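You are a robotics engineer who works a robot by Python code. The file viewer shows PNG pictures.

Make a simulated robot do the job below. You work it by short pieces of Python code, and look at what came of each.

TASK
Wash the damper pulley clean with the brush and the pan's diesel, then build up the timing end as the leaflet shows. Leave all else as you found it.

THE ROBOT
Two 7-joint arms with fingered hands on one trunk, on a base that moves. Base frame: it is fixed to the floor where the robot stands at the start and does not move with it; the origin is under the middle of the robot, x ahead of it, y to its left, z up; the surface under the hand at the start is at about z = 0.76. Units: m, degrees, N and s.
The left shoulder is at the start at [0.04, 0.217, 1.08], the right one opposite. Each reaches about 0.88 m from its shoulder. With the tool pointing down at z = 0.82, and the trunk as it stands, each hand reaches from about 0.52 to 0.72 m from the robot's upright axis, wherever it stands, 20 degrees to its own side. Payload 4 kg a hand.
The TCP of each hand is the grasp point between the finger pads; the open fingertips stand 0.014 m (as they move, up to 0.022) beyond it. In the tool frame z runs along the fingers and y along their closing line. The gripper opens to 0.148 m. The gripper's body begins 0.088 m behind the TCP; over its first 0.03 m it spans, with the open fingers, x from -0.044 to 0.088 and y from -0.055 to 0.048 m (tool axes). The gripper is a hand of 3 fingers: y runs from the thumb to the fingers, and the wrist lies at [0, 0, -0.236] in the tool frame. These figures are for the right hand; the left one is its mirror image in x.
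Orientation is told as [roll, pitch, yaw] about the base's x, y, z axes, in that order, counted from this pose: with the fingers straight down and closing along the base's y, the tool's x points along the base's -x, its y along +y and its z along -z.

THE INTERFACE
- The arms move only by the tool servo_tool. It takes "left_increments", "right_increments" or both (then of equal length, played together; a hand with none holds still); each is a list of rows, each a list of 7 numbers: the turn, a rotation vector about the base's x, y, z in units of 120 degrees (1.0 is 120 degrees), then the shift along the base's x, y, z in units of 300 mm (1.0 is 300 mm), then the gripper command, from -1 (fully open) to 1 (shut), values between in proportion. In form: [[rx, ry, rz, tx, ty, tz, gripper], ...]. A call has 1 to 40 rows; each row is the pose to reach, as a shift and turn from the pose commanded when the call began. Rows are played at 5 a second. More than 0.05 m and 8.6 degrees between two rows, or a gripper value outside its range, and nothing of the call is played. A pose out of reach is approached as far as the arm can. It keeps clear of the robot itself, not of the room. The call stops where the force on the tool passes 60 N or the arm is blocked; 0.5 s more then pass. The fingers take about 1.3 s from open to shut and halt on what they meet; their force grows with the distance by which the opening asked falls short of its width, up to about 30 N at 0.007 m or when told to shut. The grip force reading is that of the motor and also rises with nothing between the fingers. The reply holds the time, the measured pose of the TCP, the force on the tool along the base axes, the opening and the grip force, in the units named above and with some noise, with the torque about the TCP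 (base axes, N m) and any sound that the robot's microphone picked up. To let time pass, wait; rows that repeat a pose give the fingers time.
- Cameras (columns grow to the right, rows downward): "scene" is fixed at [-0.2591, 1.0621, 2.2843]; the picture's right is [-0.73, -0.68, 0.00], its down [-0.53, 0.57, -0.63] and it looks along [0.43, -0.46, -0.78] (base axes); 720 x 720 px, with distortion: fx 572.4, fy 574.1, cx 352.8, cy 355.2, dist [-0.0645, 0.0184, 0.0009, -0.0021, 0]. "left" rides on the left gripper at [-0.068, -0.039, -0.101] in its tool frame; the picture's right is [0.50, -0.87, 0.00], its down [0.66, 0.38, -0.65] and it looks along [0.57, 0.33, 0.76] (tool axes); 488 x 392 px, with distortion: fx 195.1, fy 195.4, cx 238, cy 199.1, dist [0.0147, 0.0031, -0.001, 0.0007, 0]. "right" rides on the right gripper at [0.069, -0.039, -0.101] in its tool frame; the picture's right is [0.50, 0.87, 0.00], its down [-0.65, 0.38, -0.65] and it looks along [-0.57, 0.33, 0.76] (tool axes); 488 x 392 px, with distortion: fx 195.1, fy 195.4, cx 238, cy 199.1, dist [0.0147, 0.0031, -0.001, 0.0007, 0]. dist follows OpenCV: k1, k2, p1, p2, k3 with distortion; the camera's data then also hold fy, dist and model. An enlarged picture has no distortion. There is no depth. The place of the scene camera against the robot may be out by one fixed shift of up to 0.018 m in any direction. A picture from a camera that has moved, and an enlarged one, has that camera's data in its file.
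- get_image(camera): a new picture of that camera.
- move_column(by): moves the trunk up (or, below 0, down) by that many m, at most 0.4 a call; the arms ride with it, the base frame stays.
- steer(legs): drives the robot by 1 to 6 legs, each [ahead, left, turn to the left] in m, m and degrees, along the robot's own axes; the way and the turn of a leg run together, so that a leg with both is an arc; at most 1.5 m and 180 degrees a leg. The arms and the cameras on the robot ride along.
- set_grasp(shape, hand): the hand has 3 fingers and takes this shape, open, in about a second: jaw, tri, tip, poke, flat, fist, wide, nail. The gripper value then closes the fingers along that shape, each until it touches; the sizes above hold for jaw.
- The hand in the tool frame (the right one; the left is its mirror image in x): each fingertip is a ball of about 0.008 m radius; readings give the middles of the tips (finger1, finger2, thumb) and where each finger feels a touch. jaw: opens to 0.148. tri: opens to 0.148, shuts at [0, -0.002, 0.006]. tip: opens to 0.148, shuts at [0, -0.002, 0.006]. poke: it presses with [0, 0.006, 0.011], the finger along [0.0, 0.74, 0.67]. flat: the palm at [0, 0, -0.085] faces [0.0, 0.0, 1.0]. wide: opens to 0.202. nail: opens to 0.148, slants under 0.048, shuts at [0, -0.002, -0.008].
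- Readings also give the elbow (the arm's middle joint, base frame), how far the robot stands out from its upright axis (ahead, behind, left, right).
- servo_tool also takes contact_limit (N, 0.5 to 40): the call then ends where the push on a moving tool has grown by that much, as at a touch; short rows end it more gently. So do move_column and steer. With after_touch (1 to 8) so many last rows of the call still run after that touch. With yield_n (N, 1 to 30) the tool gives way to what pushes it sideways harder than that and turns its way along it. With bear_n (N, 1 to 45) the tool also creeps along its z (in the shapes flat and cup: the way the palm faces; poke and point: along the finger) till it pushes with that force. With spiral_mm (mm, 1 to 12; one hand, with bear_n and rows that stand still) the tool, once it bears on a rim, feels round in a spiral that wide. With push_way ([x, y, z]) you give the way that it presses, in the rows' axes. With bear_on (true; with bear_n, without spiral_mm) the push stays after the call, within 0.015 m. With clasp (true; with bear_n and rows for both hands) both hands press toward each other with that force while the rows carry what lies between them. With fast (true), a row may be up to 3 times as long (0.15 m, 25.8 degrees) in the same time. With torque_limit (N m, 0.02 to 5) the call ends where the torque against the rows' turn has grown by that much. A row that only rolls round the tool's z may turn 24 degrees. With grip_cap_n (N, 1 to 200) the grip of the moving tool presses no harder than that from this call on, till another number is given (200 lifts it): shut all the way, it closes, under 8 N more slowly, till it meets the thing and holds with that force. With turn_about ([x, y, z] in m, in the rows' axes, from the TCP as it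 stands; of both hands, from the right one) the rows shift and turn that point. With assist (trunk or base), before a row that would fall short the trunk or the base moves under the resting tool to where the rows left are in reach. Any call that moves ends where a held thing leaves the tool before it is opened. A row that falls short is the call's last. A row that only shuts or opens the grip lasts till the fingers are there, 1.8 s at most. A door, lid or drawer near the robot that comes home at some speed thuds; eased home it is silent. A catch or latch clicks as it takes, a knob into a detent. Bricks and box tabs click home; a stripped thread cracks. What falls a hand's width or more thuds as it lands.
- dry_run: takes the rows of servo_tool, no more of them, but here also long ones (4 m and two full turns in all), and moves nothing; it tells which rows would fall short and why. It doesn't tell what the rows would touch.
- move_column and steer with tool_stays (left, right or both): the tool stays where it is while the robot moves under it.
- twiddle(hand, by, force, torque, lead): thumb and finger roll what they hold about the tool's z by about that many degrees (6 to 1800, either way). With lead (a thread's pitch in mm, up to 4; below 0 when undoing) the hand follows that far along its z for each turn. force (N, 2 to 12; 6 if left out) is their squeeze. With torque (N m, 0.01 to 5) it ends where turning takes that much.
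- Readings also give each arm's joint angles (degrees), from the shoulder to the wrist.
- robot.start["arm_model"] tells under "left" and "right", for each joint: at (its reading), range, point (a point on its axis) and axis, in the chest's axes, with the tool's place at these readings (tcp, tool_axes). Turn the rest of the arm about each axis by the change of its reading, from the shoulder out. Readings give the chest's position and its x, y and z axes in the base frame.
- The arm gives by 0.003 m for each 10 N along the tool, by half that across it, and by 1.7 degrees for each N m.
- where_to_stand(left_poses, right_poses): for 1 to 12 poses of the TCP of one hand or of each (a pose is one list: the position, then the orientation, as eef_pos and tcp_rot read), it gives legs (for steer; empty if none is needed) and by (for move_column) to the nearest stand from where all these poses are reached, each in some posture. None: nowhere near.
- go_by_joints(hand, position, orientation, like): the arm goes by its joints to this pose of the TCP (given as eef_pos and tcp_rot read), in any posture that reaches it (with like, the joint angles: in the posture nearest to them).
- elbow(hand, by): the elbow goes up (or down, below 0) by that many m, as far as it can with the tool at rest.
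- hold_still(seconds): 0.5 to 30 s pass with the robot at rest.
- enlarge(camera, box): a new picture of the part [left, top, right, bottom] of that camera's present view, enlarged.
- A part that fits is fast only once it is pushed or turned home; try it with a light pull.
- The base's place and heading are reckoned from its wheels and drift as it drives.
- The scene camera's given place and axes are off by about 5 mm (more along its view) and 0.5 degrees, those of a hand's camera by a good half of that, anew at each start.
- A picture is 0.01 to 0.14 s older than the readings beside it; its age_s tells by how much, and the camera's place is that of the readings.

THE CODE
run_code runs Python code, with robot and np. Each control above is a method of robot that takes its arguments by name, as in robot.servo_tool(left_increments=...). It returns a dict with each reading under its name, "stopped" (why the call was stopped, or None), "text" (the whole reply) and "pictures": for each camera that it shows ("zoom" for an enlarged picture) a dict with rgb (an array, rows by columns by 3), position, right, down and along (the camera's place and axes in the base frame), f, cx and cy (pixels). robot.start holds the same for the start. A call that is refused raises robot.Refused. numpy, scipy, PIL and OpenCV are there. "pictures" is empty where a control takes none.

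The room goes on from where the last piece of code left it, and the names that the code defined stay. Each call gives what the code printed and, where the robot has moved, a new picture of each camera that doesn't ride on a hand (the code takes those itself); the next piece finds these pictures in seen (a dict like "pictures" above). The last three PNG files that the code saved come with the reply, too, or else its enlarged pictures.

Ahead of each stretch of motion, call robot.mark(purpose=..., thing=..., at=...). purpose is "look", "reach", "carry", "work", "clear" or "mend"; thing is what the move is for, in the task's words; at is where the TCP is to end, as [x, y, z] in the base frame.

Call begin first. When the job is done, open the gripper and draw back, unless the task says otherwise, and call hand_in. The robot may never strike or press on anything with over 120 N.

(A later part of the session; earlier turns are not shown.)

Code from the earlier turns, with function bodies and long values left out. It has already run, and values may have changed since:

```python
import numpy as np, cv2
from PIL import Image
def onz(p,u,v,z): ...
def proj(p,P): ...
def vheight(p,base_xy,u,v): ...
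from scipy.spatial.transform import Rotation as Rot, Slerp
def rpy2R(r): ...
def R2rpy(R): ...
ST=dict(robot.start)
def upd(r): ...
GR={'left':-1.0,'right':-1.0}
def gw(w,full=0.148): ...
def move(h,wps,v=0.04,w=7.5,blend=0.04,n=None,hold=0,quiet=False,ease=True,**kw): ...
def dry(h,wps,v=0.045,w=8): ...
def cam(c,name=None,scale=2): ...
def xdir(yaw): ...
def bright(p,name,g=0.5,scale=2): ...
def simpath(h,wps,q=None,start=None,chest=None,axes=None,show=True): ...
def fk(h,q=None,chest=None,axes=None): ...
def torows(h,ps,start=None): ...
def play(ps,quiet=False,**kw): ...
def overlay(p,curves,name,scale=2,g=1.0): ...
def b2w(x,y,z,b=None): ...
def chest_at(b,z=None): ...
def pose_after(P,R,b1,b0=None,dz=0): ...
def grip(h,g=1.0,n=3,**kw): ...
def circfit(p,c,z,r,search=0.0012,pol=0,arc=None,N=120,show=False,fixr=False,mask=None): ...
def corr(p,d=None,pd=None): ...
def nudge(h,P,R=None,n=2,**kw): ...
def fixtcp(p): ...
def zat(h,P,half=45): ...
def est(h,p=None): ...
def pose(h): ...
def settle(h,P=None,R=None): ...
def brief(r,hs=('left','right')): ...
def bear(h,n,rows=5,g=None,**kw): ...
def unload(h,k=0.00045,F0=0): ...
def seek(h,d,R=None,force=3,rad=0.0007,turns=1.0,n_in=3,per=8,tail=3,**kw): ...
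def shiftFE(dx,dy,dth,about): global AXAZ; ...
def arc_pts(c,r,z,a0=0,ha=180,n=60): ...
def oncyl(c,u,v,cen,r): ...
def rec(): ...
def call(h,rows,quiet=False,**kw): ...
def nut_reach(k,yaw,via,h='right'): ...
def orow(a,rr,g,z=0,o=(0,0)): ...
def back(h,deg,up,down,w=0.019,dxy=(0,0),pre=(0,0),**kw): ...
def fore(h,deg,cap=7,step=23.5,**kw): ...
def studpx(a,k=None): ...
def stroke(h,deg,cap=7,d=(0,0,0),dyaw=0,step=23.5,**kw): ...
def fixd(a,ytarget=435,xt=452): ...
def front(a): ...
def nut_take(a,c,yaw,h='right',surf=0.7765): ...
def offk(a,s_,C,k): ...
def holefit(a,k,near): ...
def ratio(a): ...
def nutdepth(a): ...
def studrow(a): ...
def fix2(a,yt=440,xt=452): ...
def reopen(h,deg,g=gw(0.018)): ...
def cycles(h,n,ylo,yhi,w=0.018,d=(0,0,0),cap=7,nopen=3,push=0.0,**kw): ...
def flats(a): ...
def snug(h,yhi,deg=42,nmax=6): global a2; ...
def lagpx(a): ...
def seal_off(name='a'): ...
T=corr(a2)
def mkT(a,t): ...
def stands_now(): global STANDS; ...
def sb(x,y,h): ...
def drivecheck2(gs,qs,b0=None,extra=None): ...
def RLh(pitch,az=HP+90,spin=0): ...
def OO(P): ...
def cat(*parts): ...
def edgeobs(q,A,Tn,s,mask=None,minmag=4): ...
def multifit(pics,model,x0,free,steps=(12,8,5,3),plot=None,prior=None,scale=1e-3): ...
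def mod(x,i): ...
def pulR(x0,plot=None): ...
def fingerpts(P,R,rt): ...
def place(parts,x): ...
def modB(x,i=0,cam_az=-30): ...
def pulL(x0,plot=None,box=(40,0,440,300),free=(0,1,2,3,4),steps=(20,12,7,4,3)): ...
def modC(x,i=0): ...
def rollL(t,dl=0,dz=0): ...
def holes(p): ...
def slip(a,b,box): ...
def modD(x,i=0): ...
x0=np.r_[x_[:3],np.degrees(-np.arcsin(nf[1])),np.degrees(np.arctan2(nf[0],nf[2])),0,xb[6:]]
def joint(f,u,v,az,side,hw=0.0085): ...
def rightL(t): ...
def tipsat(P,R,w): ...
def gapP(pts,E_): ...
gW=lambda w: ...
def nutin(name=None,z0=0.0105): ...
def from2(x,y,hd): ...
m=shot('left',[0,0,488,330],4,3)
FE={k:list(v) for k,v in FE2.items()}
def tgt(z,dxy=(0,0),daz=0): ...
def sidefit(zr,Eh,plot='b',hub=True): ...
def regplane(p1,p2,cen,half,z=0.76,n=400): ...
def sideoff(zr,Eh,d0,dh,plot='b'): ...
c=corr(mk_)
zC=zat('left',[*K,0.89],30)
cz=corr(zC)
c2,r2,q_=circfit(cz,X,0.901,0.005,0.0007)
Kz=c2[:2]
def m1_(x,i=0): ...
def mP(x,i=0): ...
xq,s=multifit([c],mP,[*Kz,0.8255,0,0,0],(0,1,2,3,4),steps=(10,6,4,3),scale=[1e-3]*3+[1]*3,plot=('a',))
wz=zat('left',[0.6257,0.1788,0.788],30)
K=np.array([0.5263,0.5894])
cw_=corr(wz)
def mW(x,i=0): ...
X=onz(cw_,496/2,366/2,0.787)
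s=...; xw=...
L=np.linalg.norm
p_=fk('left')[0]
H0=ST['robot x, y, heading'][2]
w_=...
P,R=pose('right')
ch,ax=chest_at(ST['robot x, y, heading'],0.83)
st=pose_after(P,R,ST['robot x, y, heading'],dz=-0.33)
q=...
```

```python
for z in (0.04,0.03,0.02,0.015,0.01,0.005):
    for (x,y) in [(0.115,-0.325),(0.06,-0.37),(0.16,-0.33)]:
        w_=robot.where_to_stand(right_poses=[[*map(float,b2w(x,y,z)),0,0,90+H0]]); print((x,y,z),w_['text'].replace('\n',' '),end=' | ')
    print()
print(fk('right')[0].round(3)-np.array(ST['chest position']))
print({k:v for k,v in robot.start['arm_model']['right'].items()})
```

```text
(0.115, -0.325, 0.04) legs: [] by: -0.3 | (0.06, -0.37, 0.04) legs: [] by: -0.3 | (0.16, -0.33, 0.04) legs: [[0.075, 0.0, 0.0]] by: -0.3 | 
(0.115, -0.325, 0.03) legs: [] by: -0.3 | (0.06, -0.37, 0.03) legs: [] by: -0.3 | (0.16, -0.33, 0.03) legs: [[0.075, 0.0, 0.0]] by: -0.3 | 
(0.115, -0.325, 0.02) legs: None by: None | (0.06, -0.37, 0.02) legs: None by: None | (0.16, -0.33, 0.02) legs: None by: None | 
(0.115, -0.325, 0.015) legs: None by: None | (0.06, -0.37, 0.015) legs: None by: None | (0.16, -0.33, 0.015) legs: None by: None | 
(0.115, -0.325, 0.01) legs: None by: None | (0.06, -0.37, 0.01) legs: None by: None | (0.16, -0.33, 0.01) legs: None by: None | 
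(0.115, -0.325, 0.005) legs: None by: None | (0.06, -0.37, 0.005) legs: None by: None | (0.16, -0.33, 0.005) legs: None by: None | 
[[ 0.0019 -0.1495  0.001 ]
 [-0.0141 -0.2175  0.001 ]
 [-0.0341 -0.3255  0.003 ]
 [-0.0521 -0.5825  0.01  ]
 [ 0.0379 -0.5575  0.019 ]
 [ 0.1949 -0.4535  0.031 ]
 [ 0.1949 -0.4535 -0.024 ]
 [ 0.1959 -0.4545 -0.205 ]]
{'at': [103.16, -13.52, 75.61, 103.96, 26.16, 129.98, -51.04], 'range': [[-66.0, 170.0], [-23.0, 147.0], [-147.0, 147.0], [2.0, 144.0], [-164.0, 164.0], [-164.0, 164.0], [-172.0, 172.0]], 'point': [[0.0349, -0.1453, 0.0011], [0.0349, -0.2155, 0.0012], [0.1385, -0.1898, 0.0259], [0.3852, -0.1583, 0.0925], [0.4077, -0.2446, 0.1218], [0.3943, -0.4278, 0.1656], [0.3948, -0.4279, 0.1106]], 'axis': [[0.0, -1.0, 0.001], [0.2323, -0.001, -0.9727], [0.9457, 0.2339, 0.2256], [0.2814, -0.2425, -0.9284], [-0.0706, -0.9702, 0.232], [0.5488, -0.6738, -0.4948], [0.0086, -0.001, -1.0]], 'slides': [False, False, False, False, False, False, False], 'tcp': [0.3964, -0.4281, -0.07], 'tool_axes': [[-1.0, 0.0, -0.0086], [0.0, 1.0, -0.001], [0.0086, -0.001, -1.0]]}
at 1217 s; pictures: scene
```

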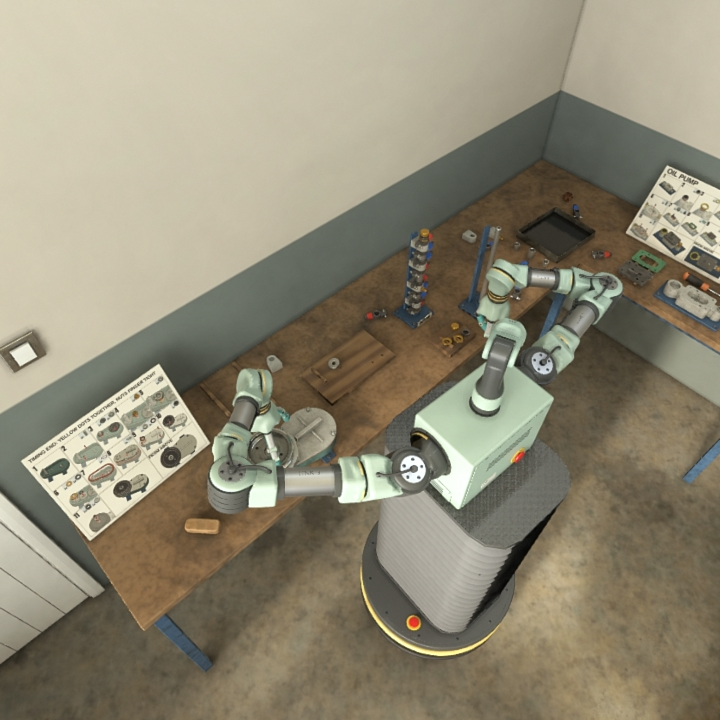

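```python
YW=52; g=gw(0.056); WC=np.array([0.6265,0.176])
wp=[([0.56,0.45,0.95],[0,0,100],g),([*WC,0.905],[0,0,YW],g)]; d=dry('left',wp)
robot.mark(purpose='reach',thing='bright washer',at=[0.626,0.172,0.779])
if 'every row' in d['text']:
    r=move('left',wp,v=0.045,w=8.3)
    r=upd(robot.move_column(by=-0.088)); brief(r,('left',)); print(r['chest position'],r['left_fingertips'],r['left_joint angles'])
    wa=zat('left',[*WC,0.785],48); ca=corr(wa)
    X=onz(ca,*np.ravel(proj(ca,xw[:3])),0.7874)
    xw2,s=multifit([ca],mW,xw,(0,1,3,4,6,7),steps=(20,12,8,5,3,2),scale=[1e-3]*3+[1]*3+[1e-3]*2,prior=[0.004,0.004,0.001,3,3,1,0.0005,0.0005]); print(xw2.round(4),s)
    overlay(ca,[mW(xw2)[0]],'a',2,0.8)
```

```text
dry: every row is in reach
left fingertips at the last pose, as now bent (base frame): [[0.639, 0.258, 0.9], [0.551, 0.146, 0.9], [0.691, 0.126, 0.9]]
t=1220.9 stop=None
 left P=[0.6277, 0.1766, 0.9031] rot=[0.1, 0.2, 51.9] F=[-0.2, -0.6, -0.6] T=[-0.01, -0.01, 0.02] w=0.0559 gf=0.1
 | stops so far: 3, the hardest at 83 N
t=1222.8 stop=None
 left P=[0.629, 0.1769, 0.8175] rot=[0.1, 0.2, 51.9] F=[0.0, -0.6, 0.9] T=[0.02, -0.03, -0.02] w=0.0559 gf=0.1
 | stops so far: 3, the hardest at 83 N
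[0.0379, 0.3446, 1.0753] [[-0.0317, 0.0182, -0.0026], [0.0315, 0.0166, -0.0035], [0.0005, -0.0369, -0.0027]] [95.5, -7.2, -112.8, 41.0, -96.7, 94.4, -8.4]
[ 6.26400e-01  1.80000e-01  7.87400e-01 -2.08326e+01  2.81360e+00
  0.00000e+00  1.89000e-02  6.50000e-03] n [100] med 0.35 good 0.84
at 1223 s; pictures: scene, a.png
```

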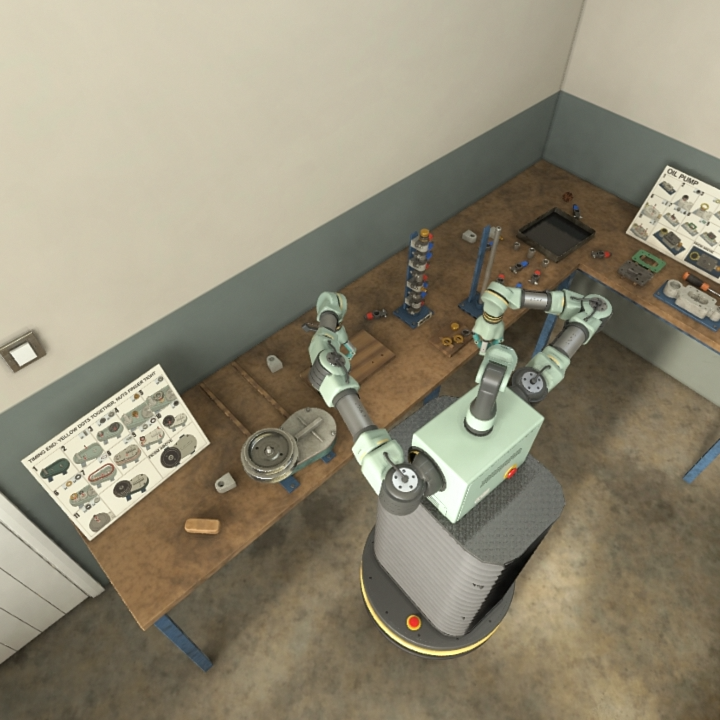

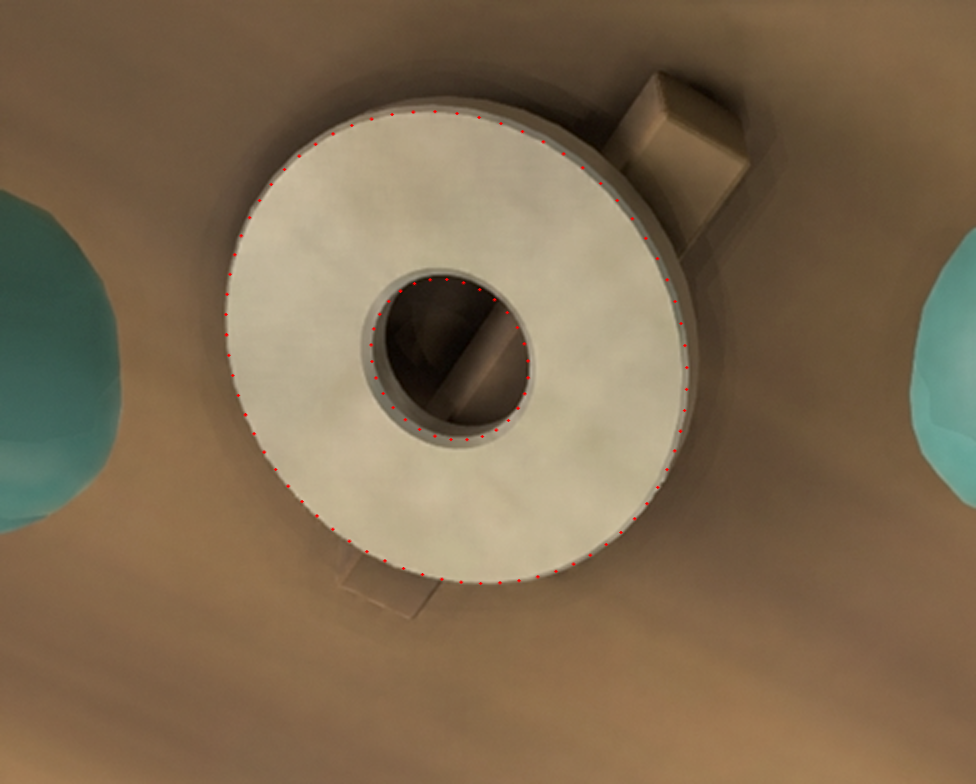

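```python
for zs_ in (0.7835,0.7845):
    S=np.array([onz(ca,u_/2,v_/2,zs_) for u_,v_ in [(668,116),(750,163),(412,618),(340,586)]]); print(S.round(4),vheight(ca,S[0][:2],657/2,72/2).round(4))
dS=(S[0]+S[1]-S[2]-S[3]); azS=np.degrees(np.arctan2(dS[1],dS[0])); lo=xdir(azS+90); SCn=S.mean(0); print(azS,SCn,(S-SCn)@lo)
nW=Rot.from_euler('xyz',xw2[3:6],degrees=True).as_matrix()[:,2]; Bc=xw2[:3]-0.004*nW; print('bottom centre off the stick line',(Bc-SCn)@lo,'along',(Bc-SCn)@xdir(azS),'low top edge',(xw2[:3]-SCn)@lo+0.019*np.cos(np.radians(21)))
print(wa['tcp'][0])
```

```text
[[0.6492 0.1717 0.7835]
 [0.6482 0.1646 0.7835]
 [0.5989 0.1729 0.7835]
 [0.5998 0.1799 0.7835]] [0.649  0.172  0.7755]
[[0.6496 0.172  0.7845]
 [0.6486 0.1649 0.7845]
 [0.5996 0.1731 0.7845]
 [0.6005 0.1801 0.7845]] [0.6494 0.1723 0.7766]
-9.482032986916302 [0.62458847 0.17252995 0.7845    ] [ 0.00359176 -0.00359176 -0.00351646  0.00351646]
bottom centre off the stick line 0.006266968063786896 along 0.0006127531060189974 low top edge 0.025438344361750763
[0.62879099 0.17584402 0.81751414]
at 1223 s; pictures: none, as the robot has not moved
```

```python
settle('left',*wa['tcp']); C0=SCn+0.0006*xdir(azS); C0[2]=0; YW=azS+90-30; g=gw(0.052)
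r=move('left',[(C0+0.002*lo+[0,0,0.797],[0,0,YW],g),(C0+0.002*lo+[0,0,0.780],None,None)],v=0.008,blend=0.004,contact_limit=3); print(r['left_fingertips'])
wb=zat('left',[*WC,0.785],62); cb=corr(wb)
xw3,s=multifit([cb],mW,xw2,(0,1,2),steps=(14,8,5,3,2),scale=[1e-3]*3+[1]*3+[1e-3]*2); print((xw3-xw2)[:3].round(4),s,wb['tcp'][0].round(4),(wb['tcp'][0]-(xw3-xw2)[:3]-SCn)@lo)
overlay(cb,[mW(xw3)[0]],'a',2,0.8)
```

```text
t=1225.0 stop=None
 left P=[0.6244, 0.1756, 0.7798] rot=[0.0, 0.2, 50.8] F=[0.7, 0.1, -1.2] T=[-0.02, 0.01, 0.02] w=0.0509 gf=0.1
 | stops so far: 3, the hardest at 83 N
[[-0.0293, 0.0175, -0.006], [0.0287, 0.017, -0.0059], [0.0003, -0.0341, -0.0063]]
[0.0002 0.0006 0.0009] n [100] med 0.48 good 0.97 [0.6238 0.1748 0.7798] 0.001442061237881556
at 1225 s; pictures: scene, a.png
```

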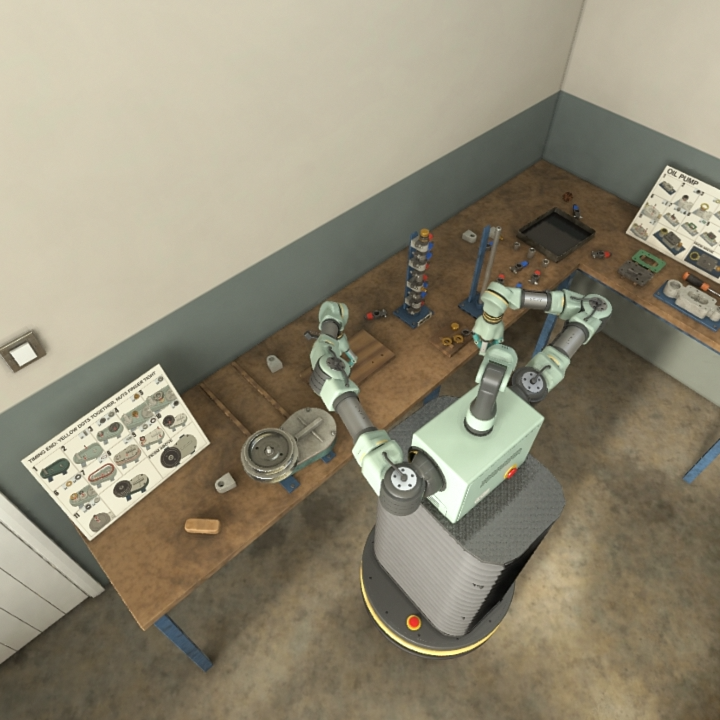

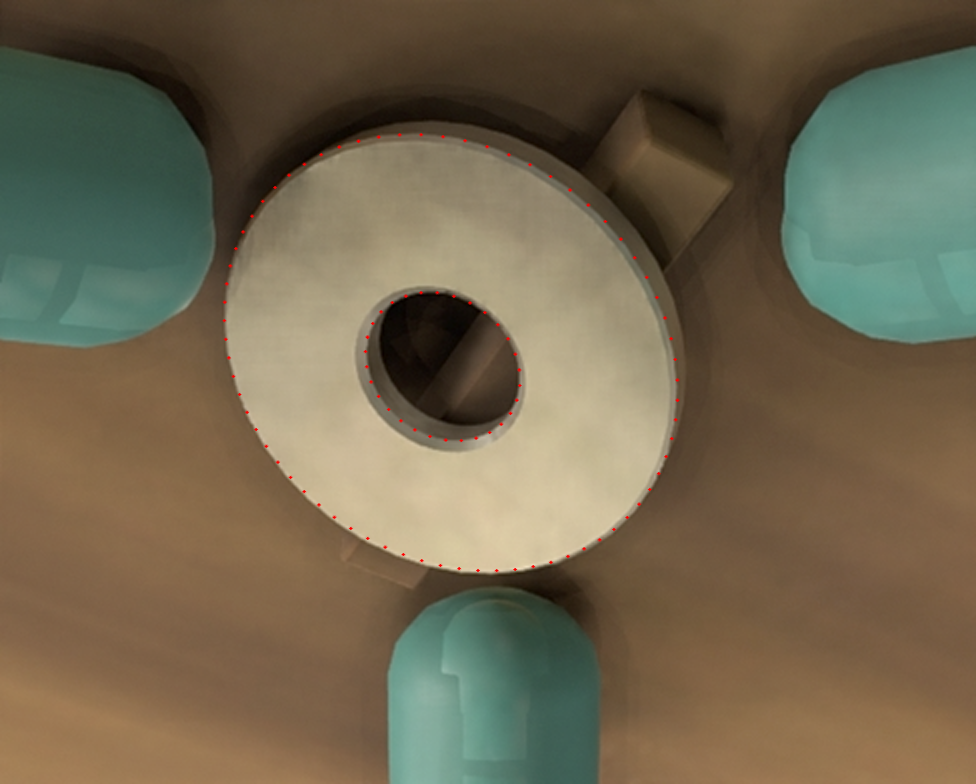

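```python
robot.mark(purpose='work',thing='bright washer (slide it level onto its stick)',at=[0.624,0.172,0.779])
rows=[[0,0,0,*map(float,(lo*s_)[:2]/0.3),0,GR['left']] for s_ in (-0.003,-0.006,-0.008,-0.0093,-0.0093,-0.006,-0.0025,-0.0014)]
r=call('left',rows)
wb=zat('left',[*WC,0.785],62); cb=corr(wb); bright(wb,'a',0.8,2)
```

```text
t=1226.9 stop=None
 left P=[0.6248, 0.1731, 0.7788] rot=[0.0, 0.1, 50.8] F=[-0.9, 0.5, 1.0] T=[0.05, -0.02, -0.01] w=0.0516 gf=0.0
 | left_touch: [[-0.0249, 0.016, 0.003], -, [-0.0028, -0.0308, 0.0026]]
 | stops so far: 3, the hardest at 83 N
at 1227 s; pictures: scene, a.png
```

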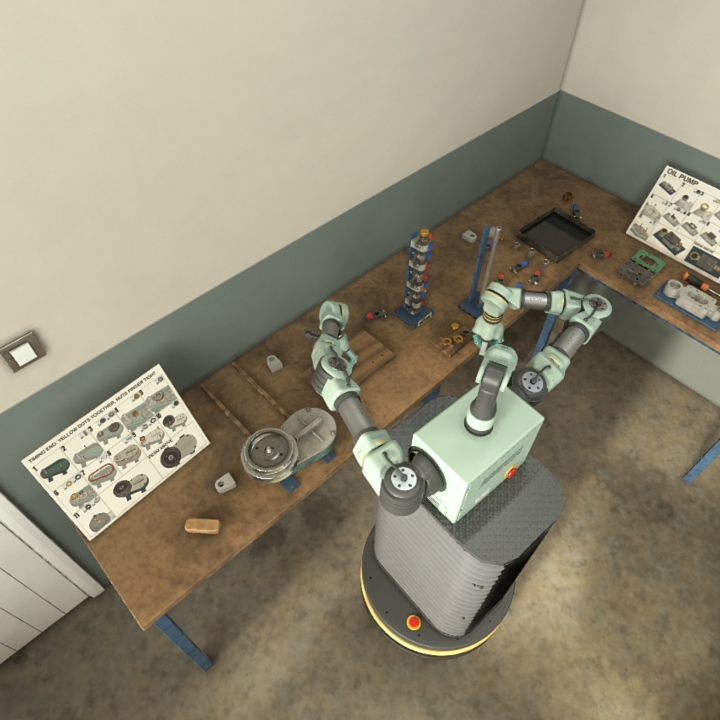

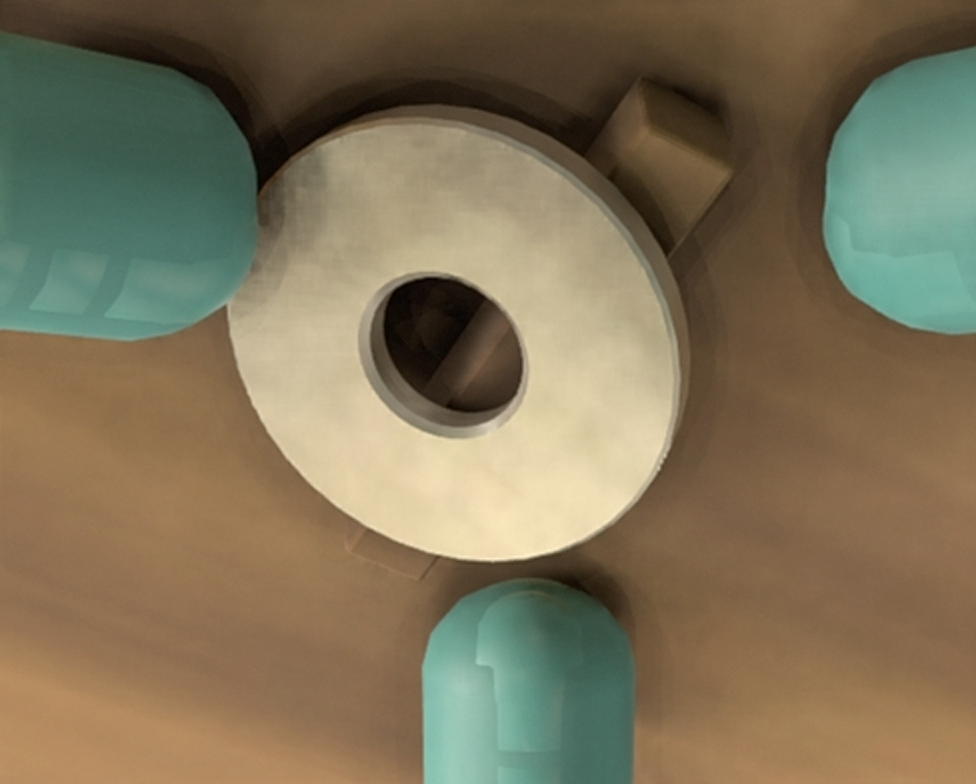

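```python
rows=[[0,0,0,*map(float,(lo*s_)[:2]/0.3),0.0012/0.3,GR['left']] for s_ in (0,-0.003,-0.006,-0.008)]
r=call('left',rows); print(r['left_fingertips'])
wb=zat('left',[*WC,0.785],62); cb=corr(wb); bright(wb,'a',0.8,2)
```

```text
t=1228.2 stop=None
 left P=[0.6242, 0.1656, 0.7814] rot=[0.0, 0.2, 50.8] F=[1.4, 0.7, -0.1] T=[-0.01, 0.0, 0.04] w=0.0517 gf=0.0
 | left_touch: [[-0.0273, 0.0148, 0.0026], -, -]
 | stops so far: 3, the hardest at 83 N
[[-0.0298, 0.0172, -0.006], [0.0287, 0.017, -0.0059], [0.0003, -0.0341, -0.0063]]
at 1228 s; pictures: scene, a.png
```

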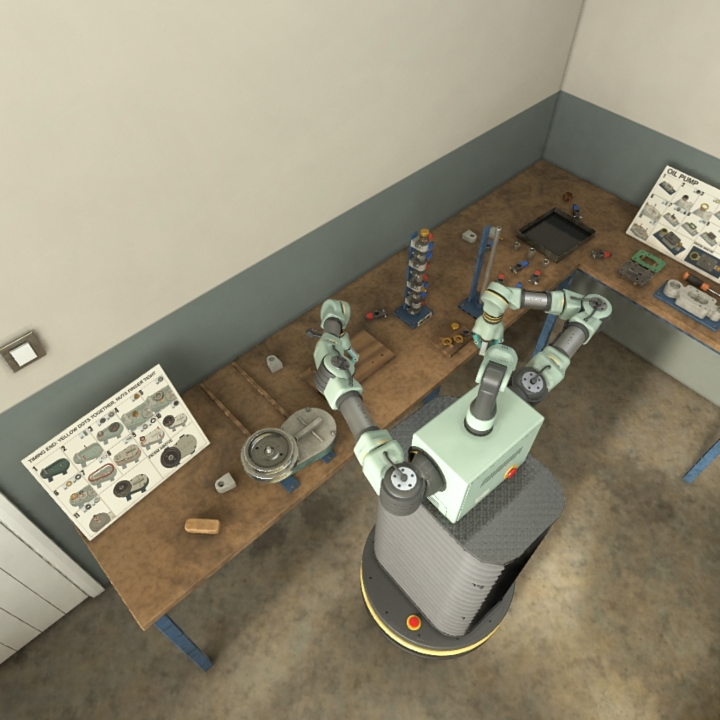

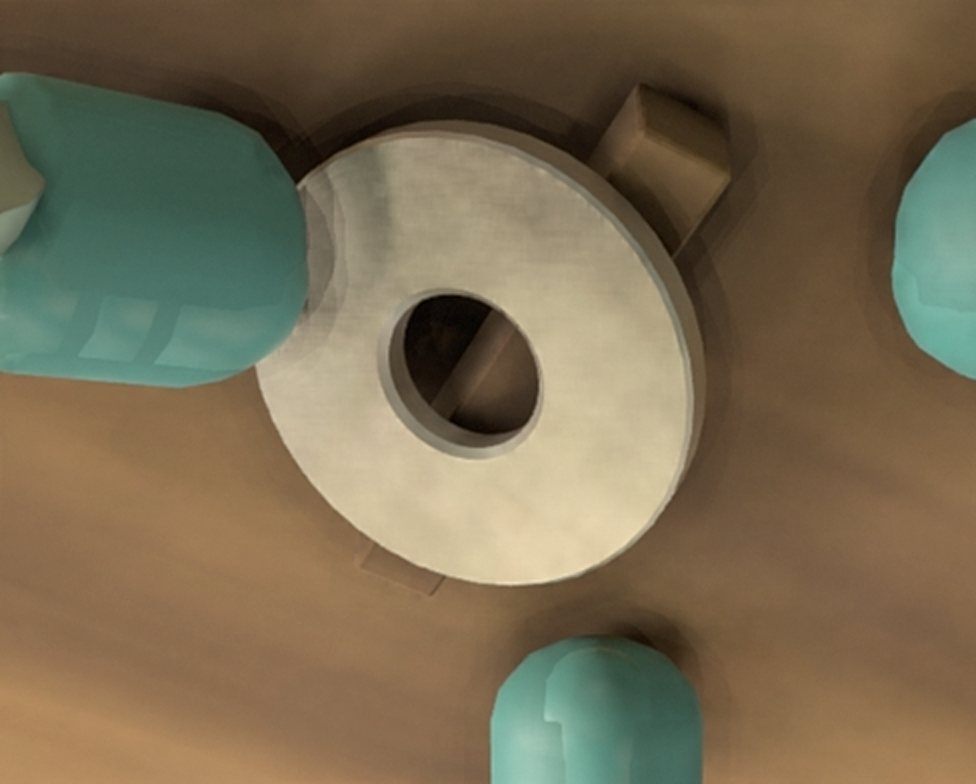

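```python
import inspect
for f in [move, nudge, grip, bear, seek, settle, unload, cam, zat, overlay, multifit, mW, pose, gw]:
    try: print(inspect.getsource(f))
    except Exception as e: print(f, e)
```

```text
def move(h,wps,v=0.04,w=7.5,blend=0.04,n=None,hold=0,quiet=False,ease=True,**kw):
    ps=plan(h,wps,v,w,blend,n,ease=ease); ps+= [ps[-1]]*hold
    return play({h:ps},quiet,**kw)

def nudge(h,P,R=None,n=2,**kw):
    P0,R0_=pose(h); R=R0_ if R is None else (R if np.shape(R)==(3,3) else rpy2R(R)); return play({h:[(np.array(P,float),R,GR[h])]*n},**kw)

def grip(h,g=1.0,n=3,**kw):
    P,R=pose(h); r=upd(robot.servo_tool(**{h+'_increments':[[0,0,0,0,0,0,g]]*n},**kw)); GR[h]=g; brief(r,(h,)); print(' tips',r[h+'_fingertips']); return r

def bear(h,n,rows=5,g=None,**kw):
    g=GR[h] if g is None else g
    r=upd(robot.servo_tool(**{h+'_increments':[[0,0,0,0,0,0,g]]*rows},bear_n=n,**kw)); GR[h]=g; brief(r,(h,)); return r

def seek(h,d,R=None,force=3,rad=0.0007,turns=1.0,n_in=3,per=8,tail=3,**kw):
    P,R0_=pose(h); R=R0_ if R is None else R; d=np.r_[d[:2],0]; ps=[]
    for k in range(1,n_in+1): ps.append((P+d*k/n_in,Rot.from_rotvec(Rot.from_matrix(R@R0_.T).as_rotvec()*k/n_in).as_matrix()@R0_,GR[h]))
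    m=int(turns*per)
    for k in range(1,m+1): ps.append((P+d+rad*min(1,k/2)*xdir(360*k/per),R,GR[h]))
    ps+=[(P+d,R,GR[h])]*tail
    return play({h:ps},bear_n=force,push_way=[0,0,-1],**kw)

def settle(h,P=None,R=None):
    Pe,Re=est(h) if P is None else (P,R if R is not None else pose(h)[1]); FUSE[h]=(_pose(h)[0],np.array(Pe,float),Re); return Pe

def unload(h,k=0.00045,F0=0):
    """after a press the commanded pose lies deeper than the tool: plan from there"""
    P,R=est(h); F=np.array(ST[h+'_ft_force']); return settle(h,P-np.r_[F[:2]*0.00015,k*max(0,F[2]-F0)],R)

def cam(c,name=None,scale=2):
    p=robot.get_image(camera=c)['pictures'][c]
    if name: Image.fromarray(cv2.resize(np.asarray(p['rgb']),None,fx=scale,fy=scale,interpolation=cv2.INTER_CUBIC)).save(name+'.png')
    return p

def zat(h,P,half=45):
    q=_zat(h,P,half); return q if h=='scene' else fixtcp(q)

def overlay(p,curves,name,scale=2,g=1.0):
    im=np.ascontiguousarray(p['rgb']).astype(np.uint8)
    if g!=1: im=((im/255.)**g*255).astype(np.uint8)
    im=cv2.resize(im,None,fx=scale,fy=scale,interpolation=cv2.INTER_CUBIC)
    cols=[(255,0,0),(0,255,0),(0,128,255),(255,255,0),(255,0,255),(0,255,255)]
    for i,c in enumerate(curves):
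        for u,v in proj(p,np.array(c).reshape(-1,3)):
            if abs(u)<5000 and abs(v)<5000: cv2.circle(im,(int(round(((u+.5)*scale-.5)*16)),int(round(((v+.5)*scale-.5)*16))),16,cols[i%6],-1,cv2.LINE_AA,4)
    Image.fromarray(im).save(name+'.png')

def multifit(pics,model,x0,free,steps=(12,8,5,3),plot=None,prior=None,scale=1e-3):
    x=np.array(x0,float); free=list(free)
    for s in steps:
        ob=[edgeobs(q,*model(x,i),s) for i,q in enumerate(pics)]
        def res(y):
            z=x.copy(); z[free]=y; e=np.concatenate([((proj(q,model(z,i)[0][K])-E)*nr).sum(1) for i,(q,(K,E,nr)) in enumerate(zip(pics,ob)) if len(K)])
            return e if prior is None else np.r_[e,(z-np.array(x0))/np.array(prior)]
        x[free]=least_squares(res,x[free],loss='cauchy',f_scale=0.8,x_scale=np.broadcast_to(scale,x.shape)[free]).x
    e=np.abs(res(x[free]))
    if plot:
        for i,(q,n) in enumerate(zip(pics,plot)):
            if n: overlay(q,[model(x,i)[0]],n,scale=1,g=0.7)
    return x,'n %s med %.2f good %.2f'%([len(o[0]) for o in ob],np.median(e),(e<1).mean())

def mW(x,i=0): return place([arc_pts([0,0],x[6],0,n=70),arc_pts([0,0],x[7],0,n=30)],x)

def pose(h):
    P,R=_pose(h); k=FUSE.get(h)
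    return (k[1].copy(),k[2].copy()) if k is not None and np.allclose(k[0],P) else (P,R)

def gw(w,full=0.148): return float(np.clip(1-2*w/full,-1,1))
at 1228 s; pictures: none, as the robot has not moved
```

```python
print(pose('left')[0], R2rpy(pose('left')[1]), ST['left_ft_force'], ST['left_fingertips'], ST.get('left_touch'))
print(xw2, xw3 if 'xw3' in globals() else None, lo, SCn, azS)
p=cam('left','a')
q=zat('left',np.r_[SCn,0.785],half=50)
Image.fromarray(np.asarray(q['rgb'])).save('b.png')
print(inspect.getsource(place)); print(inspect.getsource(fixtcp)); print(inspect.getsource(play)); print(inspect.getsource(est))
```

```text
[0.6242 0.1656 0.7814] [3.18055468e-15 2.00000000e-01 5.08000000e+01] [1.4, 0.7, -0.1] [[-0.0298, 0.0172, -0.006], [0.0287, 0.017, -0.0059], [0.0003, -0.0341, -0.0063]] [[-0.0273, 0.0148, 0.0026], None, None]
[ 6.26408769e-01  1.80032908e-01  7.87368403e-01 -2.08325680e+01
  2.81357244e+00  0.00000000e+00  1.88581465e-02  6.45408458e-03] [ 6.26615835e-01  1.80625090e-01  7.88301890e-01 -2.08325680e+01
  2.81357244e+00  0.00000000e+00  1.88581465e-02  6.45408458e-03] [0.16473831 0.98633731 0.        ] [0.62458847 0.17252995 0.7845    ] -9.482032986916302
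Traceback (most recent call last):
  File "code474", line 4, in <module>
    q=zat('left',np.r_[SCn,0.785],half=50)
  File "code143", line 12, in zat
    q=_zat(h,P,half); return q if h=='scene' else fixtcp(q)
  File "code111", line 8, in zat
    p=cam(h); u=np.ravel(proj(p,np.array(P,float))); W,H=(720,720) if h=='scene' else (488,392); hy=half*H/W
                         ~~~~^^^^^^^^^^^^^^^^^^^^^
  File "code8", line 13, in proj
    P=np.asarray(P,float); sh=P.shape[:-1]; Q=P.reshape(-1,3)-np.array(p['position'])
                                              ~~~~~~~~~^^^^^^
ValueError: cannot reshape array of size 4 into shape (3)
at 1228 s; pictures: a.png
```

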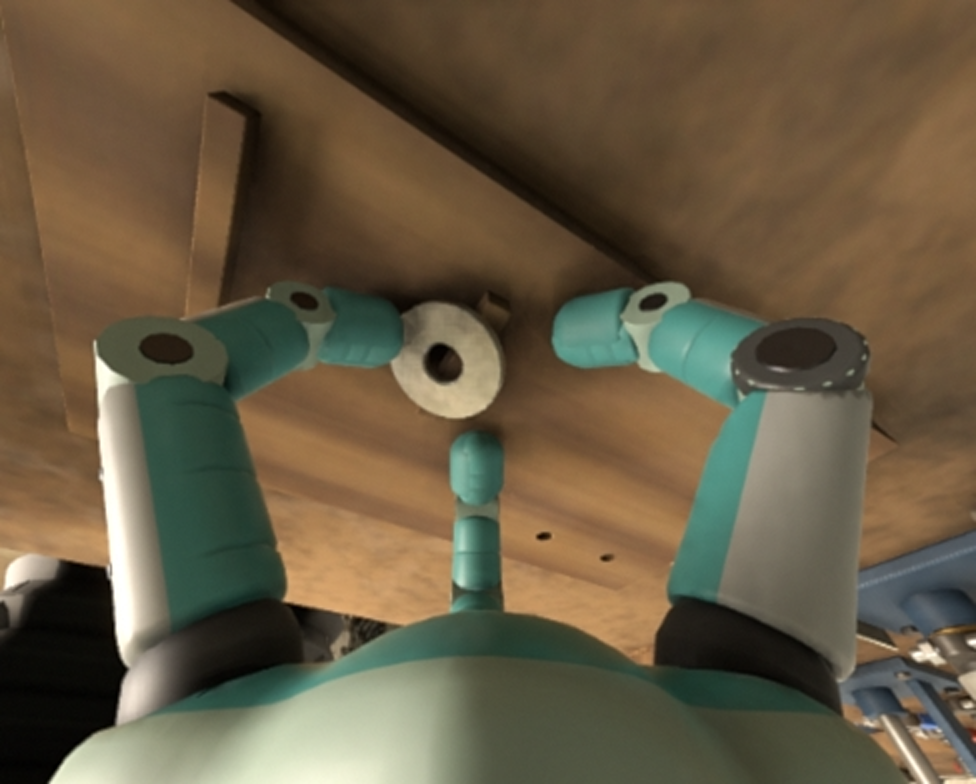

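```python
q=zat('left',np.r_[SCn[:2]+[0,0.003],0.785],half=50)
x,s=multifit([q],mW,xw3,[0,1,2,3,4],steps=(25,12,8,5,3),scale=np.array([1e-3,1e-3,1e-3,3,3,3,1e-3,1e-3]))
print(x,s, q['tcp'][0])
sd=xdir(azS); 
stick=[np.r_[SCn[:2],z]+sd*t+lo*w for z in (0.7845,) for t in np.linspace(-0.025,0.025,26) for w in (-0.0035,0.0035)]
overlay(q,[mW(x)[0],stick],'b',scale=2)
```

```text
[ 6.27982337e-01  1.78614193e-01  7.85745759e-01 -2.34189963e+01
  4.21579524e+00  0.00000000e+00  1.88581465e-02  6.45408458e-03] n [89] med 0.44 good 0.88 [0.62367398 0.16596263 0.7818269 ]
at 1228 s; pictures: b.png
```

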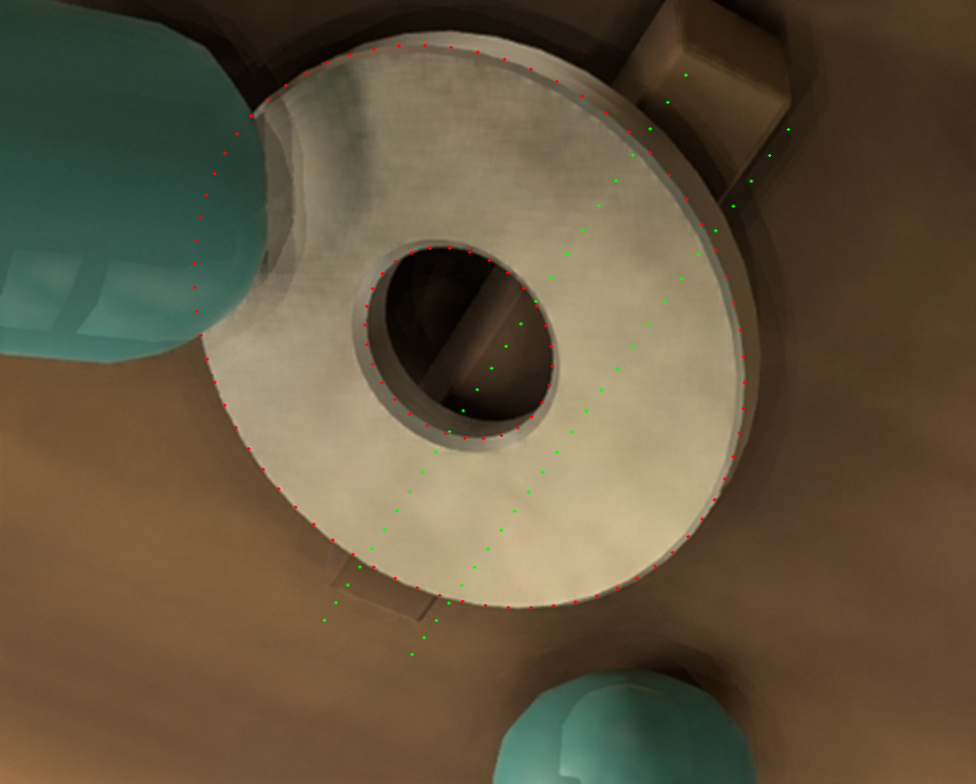

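```python
P,R=pose('left')
tgt=np.r_[(SCn+lo*0.0035)[:2],0.7812]
robot.mark(purpose='reach',thing='washer',at=[float(v) for v in tgt])
r=move('left',[(P+lo*0.004+[0,0,0.0008],R,GR['left']),(tgt,R,GR['left'])],v=0.004,blend=0.002,grip_cap_n=4)
q=zat('left',np.r_[SCn[:2]+[0,0.003],0.785],half=55)
x,s=multifit([q],mW,x,[0,1,2,3,4],steps=(25,12,8,5,3),scale=np.array([1e-3,1e-3,1e-3,3,3,3,1e-3,1e-3]))
print(x,s,q['tcp'][0])
overlay(q,[mW(x)[0],stick],'b',scale=2)
```

```text
t=1229.5 stop=None
 left P=[0.6246, 0.1764, 0.78] rot=[-0.1, 0.2, 50.8] F=[-0.3, -1.0, -0.1] T=[-0.02, 0.03, -0.02] w=0.0516 gf=0.1
 | stops so far: 3, the hardest at 83 N
[ 6.29119920e-01  1.81617079e-01  7.85481274e-01 -2.03002825e+01
  8.08902318e+00  0.00000000e+00  1.88581465e-02  6.45408458e-03] n [100] med 0.51 good 0.69 [0.62457427 0.17706165 0.78153845]
at 1229 s; pictures: scene, b.png
```

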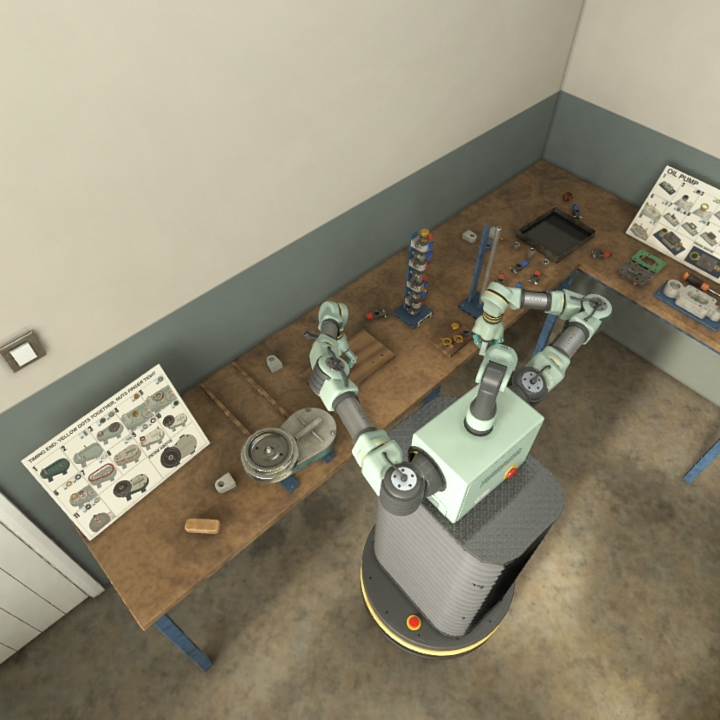

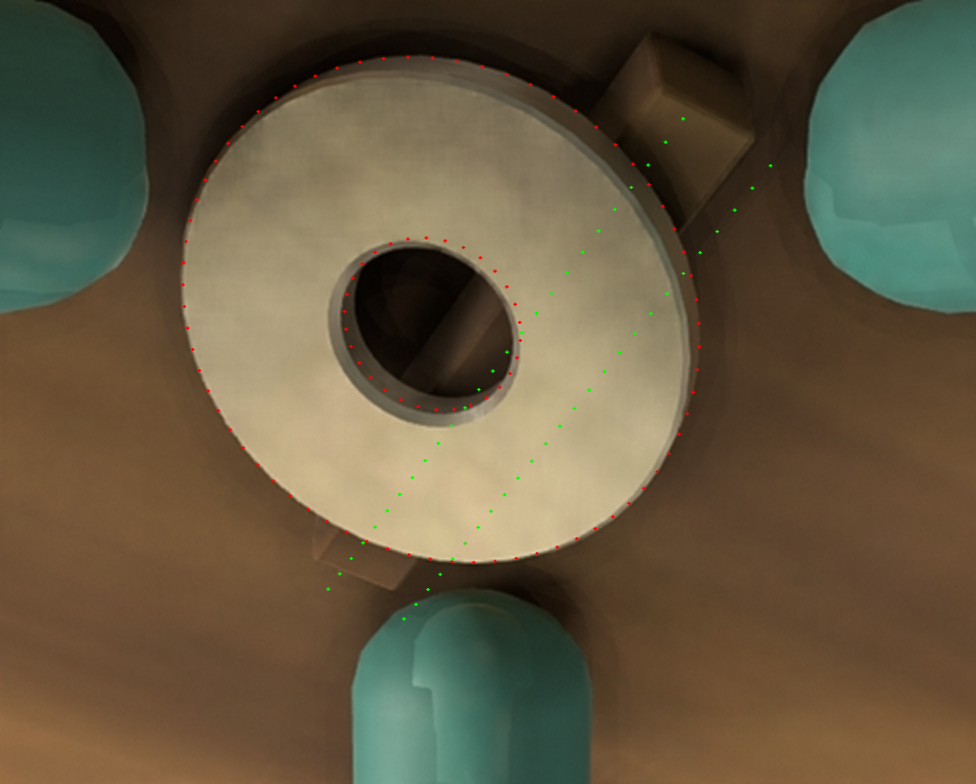

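```python
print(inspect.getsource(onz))
for z in (0.7835,0.7845,0.7855):
    c=[np.ravel(onz(q,np.array(u)/2,z)) for u in [(657,90),(753,137),(316,560),(395,589)]]
    b=np.ravel(onz(q,np.array((650,35))/2,z-0.008))
    print(z,[ (np.round(((k-SCn)@lo)*1000,1),np.round(((k-SCn)@sd)*1000,1)) for k in c+[b]])
def mW2(x,i=0): return place([arc_pts([0,0],x[6],0,n=70),arc_pts([0,0],x[7],0,n=30)],x)
im=np.asarray(q['rgb'])
x0=x.copy(); x0[2]=0.7877; x0[:2]=np.ravel(onz(q,np.array((428,330))/2,0.7877))[:2]; x0[3:5]=[-23,4]
x5,s=multifit([q],mW,x0,[0,1,2,3,4],steps=(5,3,2),scale=np.array([1e-3,1e-3,1e-3,3,3,3,1e-3,1e-3])); print(x5,s,(x5[:3]-SCn)@lo,(x5[:3]-SCn)@sd)
T=q['tcp'][0]; print((T-SCn)@lo,(T-SCn)@sd)
overlay(q,[mW(x5)[0]],'b',scale=2)
```

```text
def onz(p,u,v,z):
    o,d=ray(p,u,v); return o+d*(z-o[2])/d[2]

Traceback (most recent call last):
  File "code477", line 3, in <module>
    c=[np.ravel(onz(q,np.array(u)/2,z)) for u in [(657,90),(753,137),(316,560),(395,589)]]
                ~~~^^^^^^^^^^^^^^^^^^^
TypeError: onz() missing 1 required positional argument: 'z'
at 1229 s; pictures: none, as the robot has not moved
```

```python
for z in (0.7835,0.7845,0.7855):
    c=[onz(q,u[0]/2,u[1]/2,z) for u in [(657,90),(753,137),(316,560),(395,589)]]
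    b=onz(q,650/2,35/2,z-0.008)
    print(z,[ (float(np.round(((k-SCn)@lo)*1000,1)),float(np.round(((k-SCn)@sd)*1000,1))) for k in c+[b]])
x0=x.copy(); x0[2]=0.7877; x0[:2]=onz(q,425/2,330/2,0.7877)[:2]; x0[3:5]=[-23,4]
x5,s=multifit([q],mW,x0,[0,1,2,3,4],steps=(5,3,2),scale=np.array([1e-3,1e-3,1e-3,3,3,3,1e-3,1e-3])); print(x5,s,(x5[:3]-SCn)@lo,(x5[:3]-SCn)@sd)
T=q['tcp'][0]; print((T-SCn)@lo,(T-SCn)@sd)
overlay(q,[mW(x5)[0]],'b',scale=2)
```

```text
0.7835 [(5.6, 25.4), (-1.8, 25.7), (5.3, -23.5), (-1.8, -23.3), (5.3, 25.3)]
0.7845 [(6.0, 25.8), (-1.3, 26.1), (5.7, -22.6), (-1.3, -22.4), (5.7, 25.7)]
0.7855 [(6.4, 26.3), (-0.8, 26.5), (6.1, -21.7), (-0.8, -21.5), (6.0, 26.1)]
[ 6.28332469e-01  1.81787074e-01  7.85452776e-01 -2.11183275e+01
  4.07919261e+00  0.00000000e+00  1.88581465e-02  6.45408458e-03] n [100] med 0.27 good 0.99 0.009747422546891673 0.0021678453556631433
0.004467441984478688 -0.000760545768221304
at 1229 s; pictures: b.png
```

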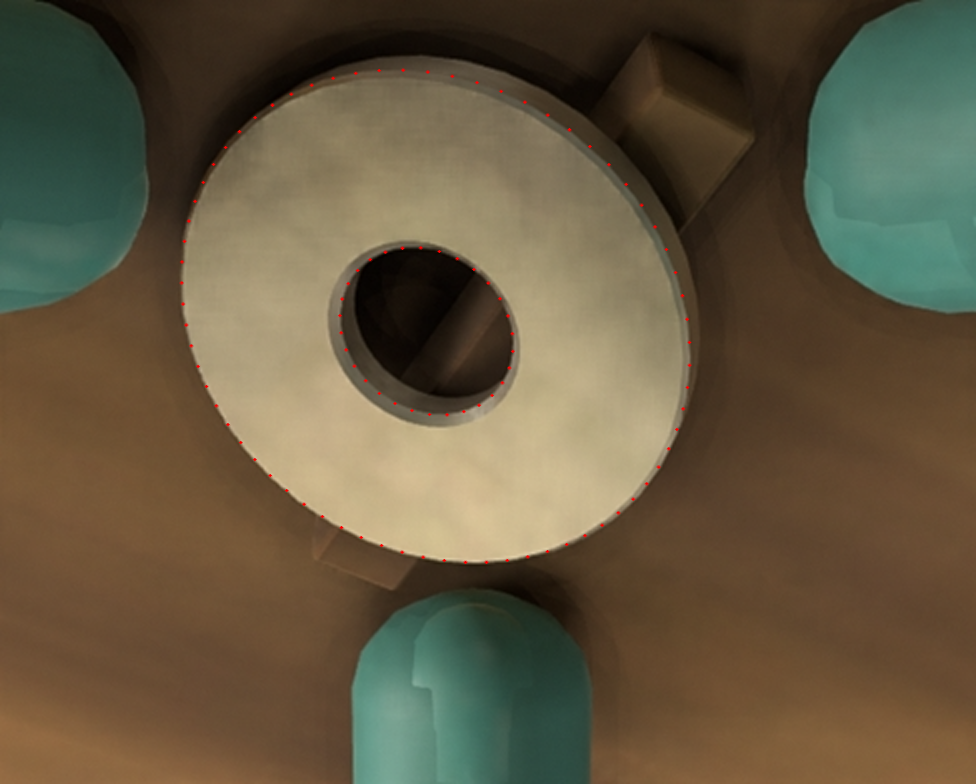

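```python
settle('left',*q['tcp']); P,R=pose('left'); R=rpy2R([0,0,50.8])
A=np.r_[(SCn+lo*0.0045+sd*0.002)[:2],0.7785]
robot.mark(purpose='work',thing='washer',at=[float(v) for v in np.r_[(SCn-lo*0.004+sd*0.002)[:2],0.7765]])
r=play({'left':[(np.r_[A[:2],0.7805],R,gw(0.048)),(A,R,gw(0.046)),(A,R,gw(0.046))]})
r=bear('left',2.5,rows=4)
print(r['left_fingertips'],r.get('left_touch'))
q=zat('left',np.r_[SCn[:2]+[0,0.003],0.785],half=55); print(q['tcp'][0],(q['tcp'][0]-SCn)@lo)
overlay(q,[mW(x5)[0]],'b',scale=2)
```

```text
t=1230.6 stop=None
 left P=[0.6261, 0.1756, 0.7763] rot=[-0.1, -0.3, 50.7] F=[0.4, -0.3, 1.3] T=[0.0, -0.05, 0.02] w=0.0473 gf=0.1
 | left_touch: [-, [0.0225, 0.0137, -0.0004], -]
 | stops so far: 3, the hardest at 83 N
t=1231.7 stop=None
 left P=[0.6263, 0.1756, 0.7759] rot=[-0.1, -0.3, 50.7] F=[-0.3, -1.3, 2.6] T=[-0.04, 0.04, 0.02] w=0.0475 gf=0.0
 | left_mean force: [-0.26, 0.03, 1.31]
 | left_touch: [[-0.0222, 0.014, -0.0002], [0.0234, 0.0148, 0.0001], [0.0021, -0.0295, 0.0]]
 | stops so far: 3, the hardest at 83 N
[[-0.0272, 0.0152, -0.0081], [0.0273, 0.0146, -0.0083], [0.0003, -0.0308, -0.0075]] [[-0.0222, 0.014, -0.0002], [0.0234, 0.0148, 0.0001], [0.0021, -0.0295, 0.0]]
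[0.62736632 0.17535005 0.7761914 ] 0.0032391812504580543
at 1232 s; pictures: scene, b.png
```

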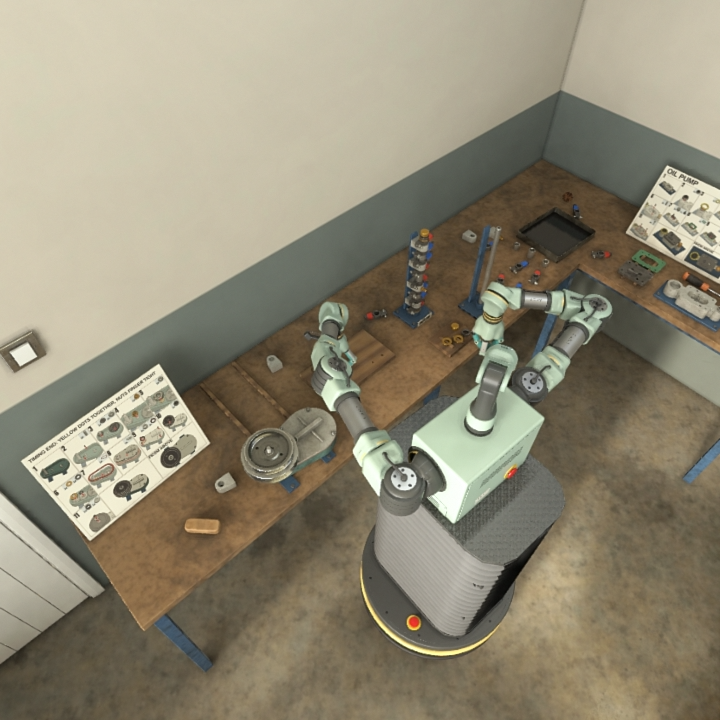

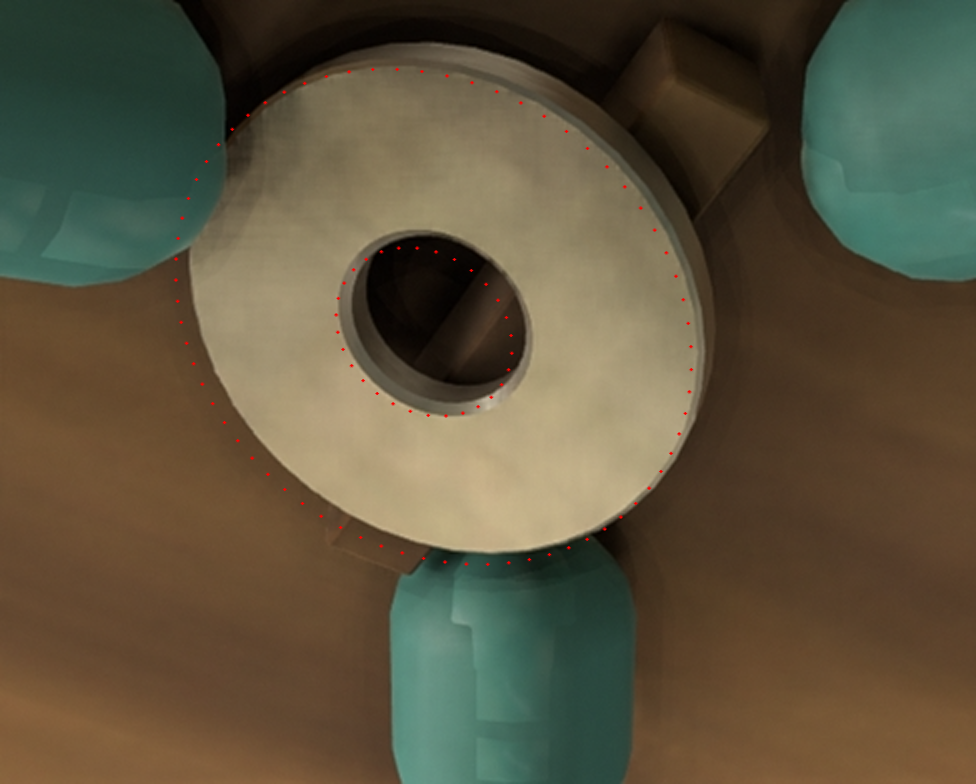

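```python
q0=q; T0=q['tcp'][0].copy()
P,R=pose('left')
ps=[(P-lo*0.0085*k/6,R,GR['left']) for k in range(1,7)]; ps+=[ps[-1]]
r=play({'left':ps},bear_n=1.5,push_way=[0,0,-1])
q=zat('left',np.r_[SCn[:2]+[0,0.001],0.785],half=55); print(q['tcp'][0],(q['tcp'][0]-T0)@lo)
Image.fromarray(cv2.resize(np.asarray(q['rgb']),None,fx=2,fy=2)).save('b.png')
```

```text
t=1233.6 stop=None
 left P=[0.6269, 0.1674, 0.7762] rot=[-0.2, -0.4, 50.7] F=[0.5, 2.5, 3.1] T=[0.02, 0.03, -0.01] w=0.0485 gf=0.1
 | left_touch: [[-0.0239, 0.0141, -0.0019], [0.0242, 0.0142, -0.0001], -]
 | stops so far: 3, the hardest at 83 N
[0.62678171 0.16732693 0.77685939] -0.008009809500246474
at 1234 s; pictures: scene, b.png
```

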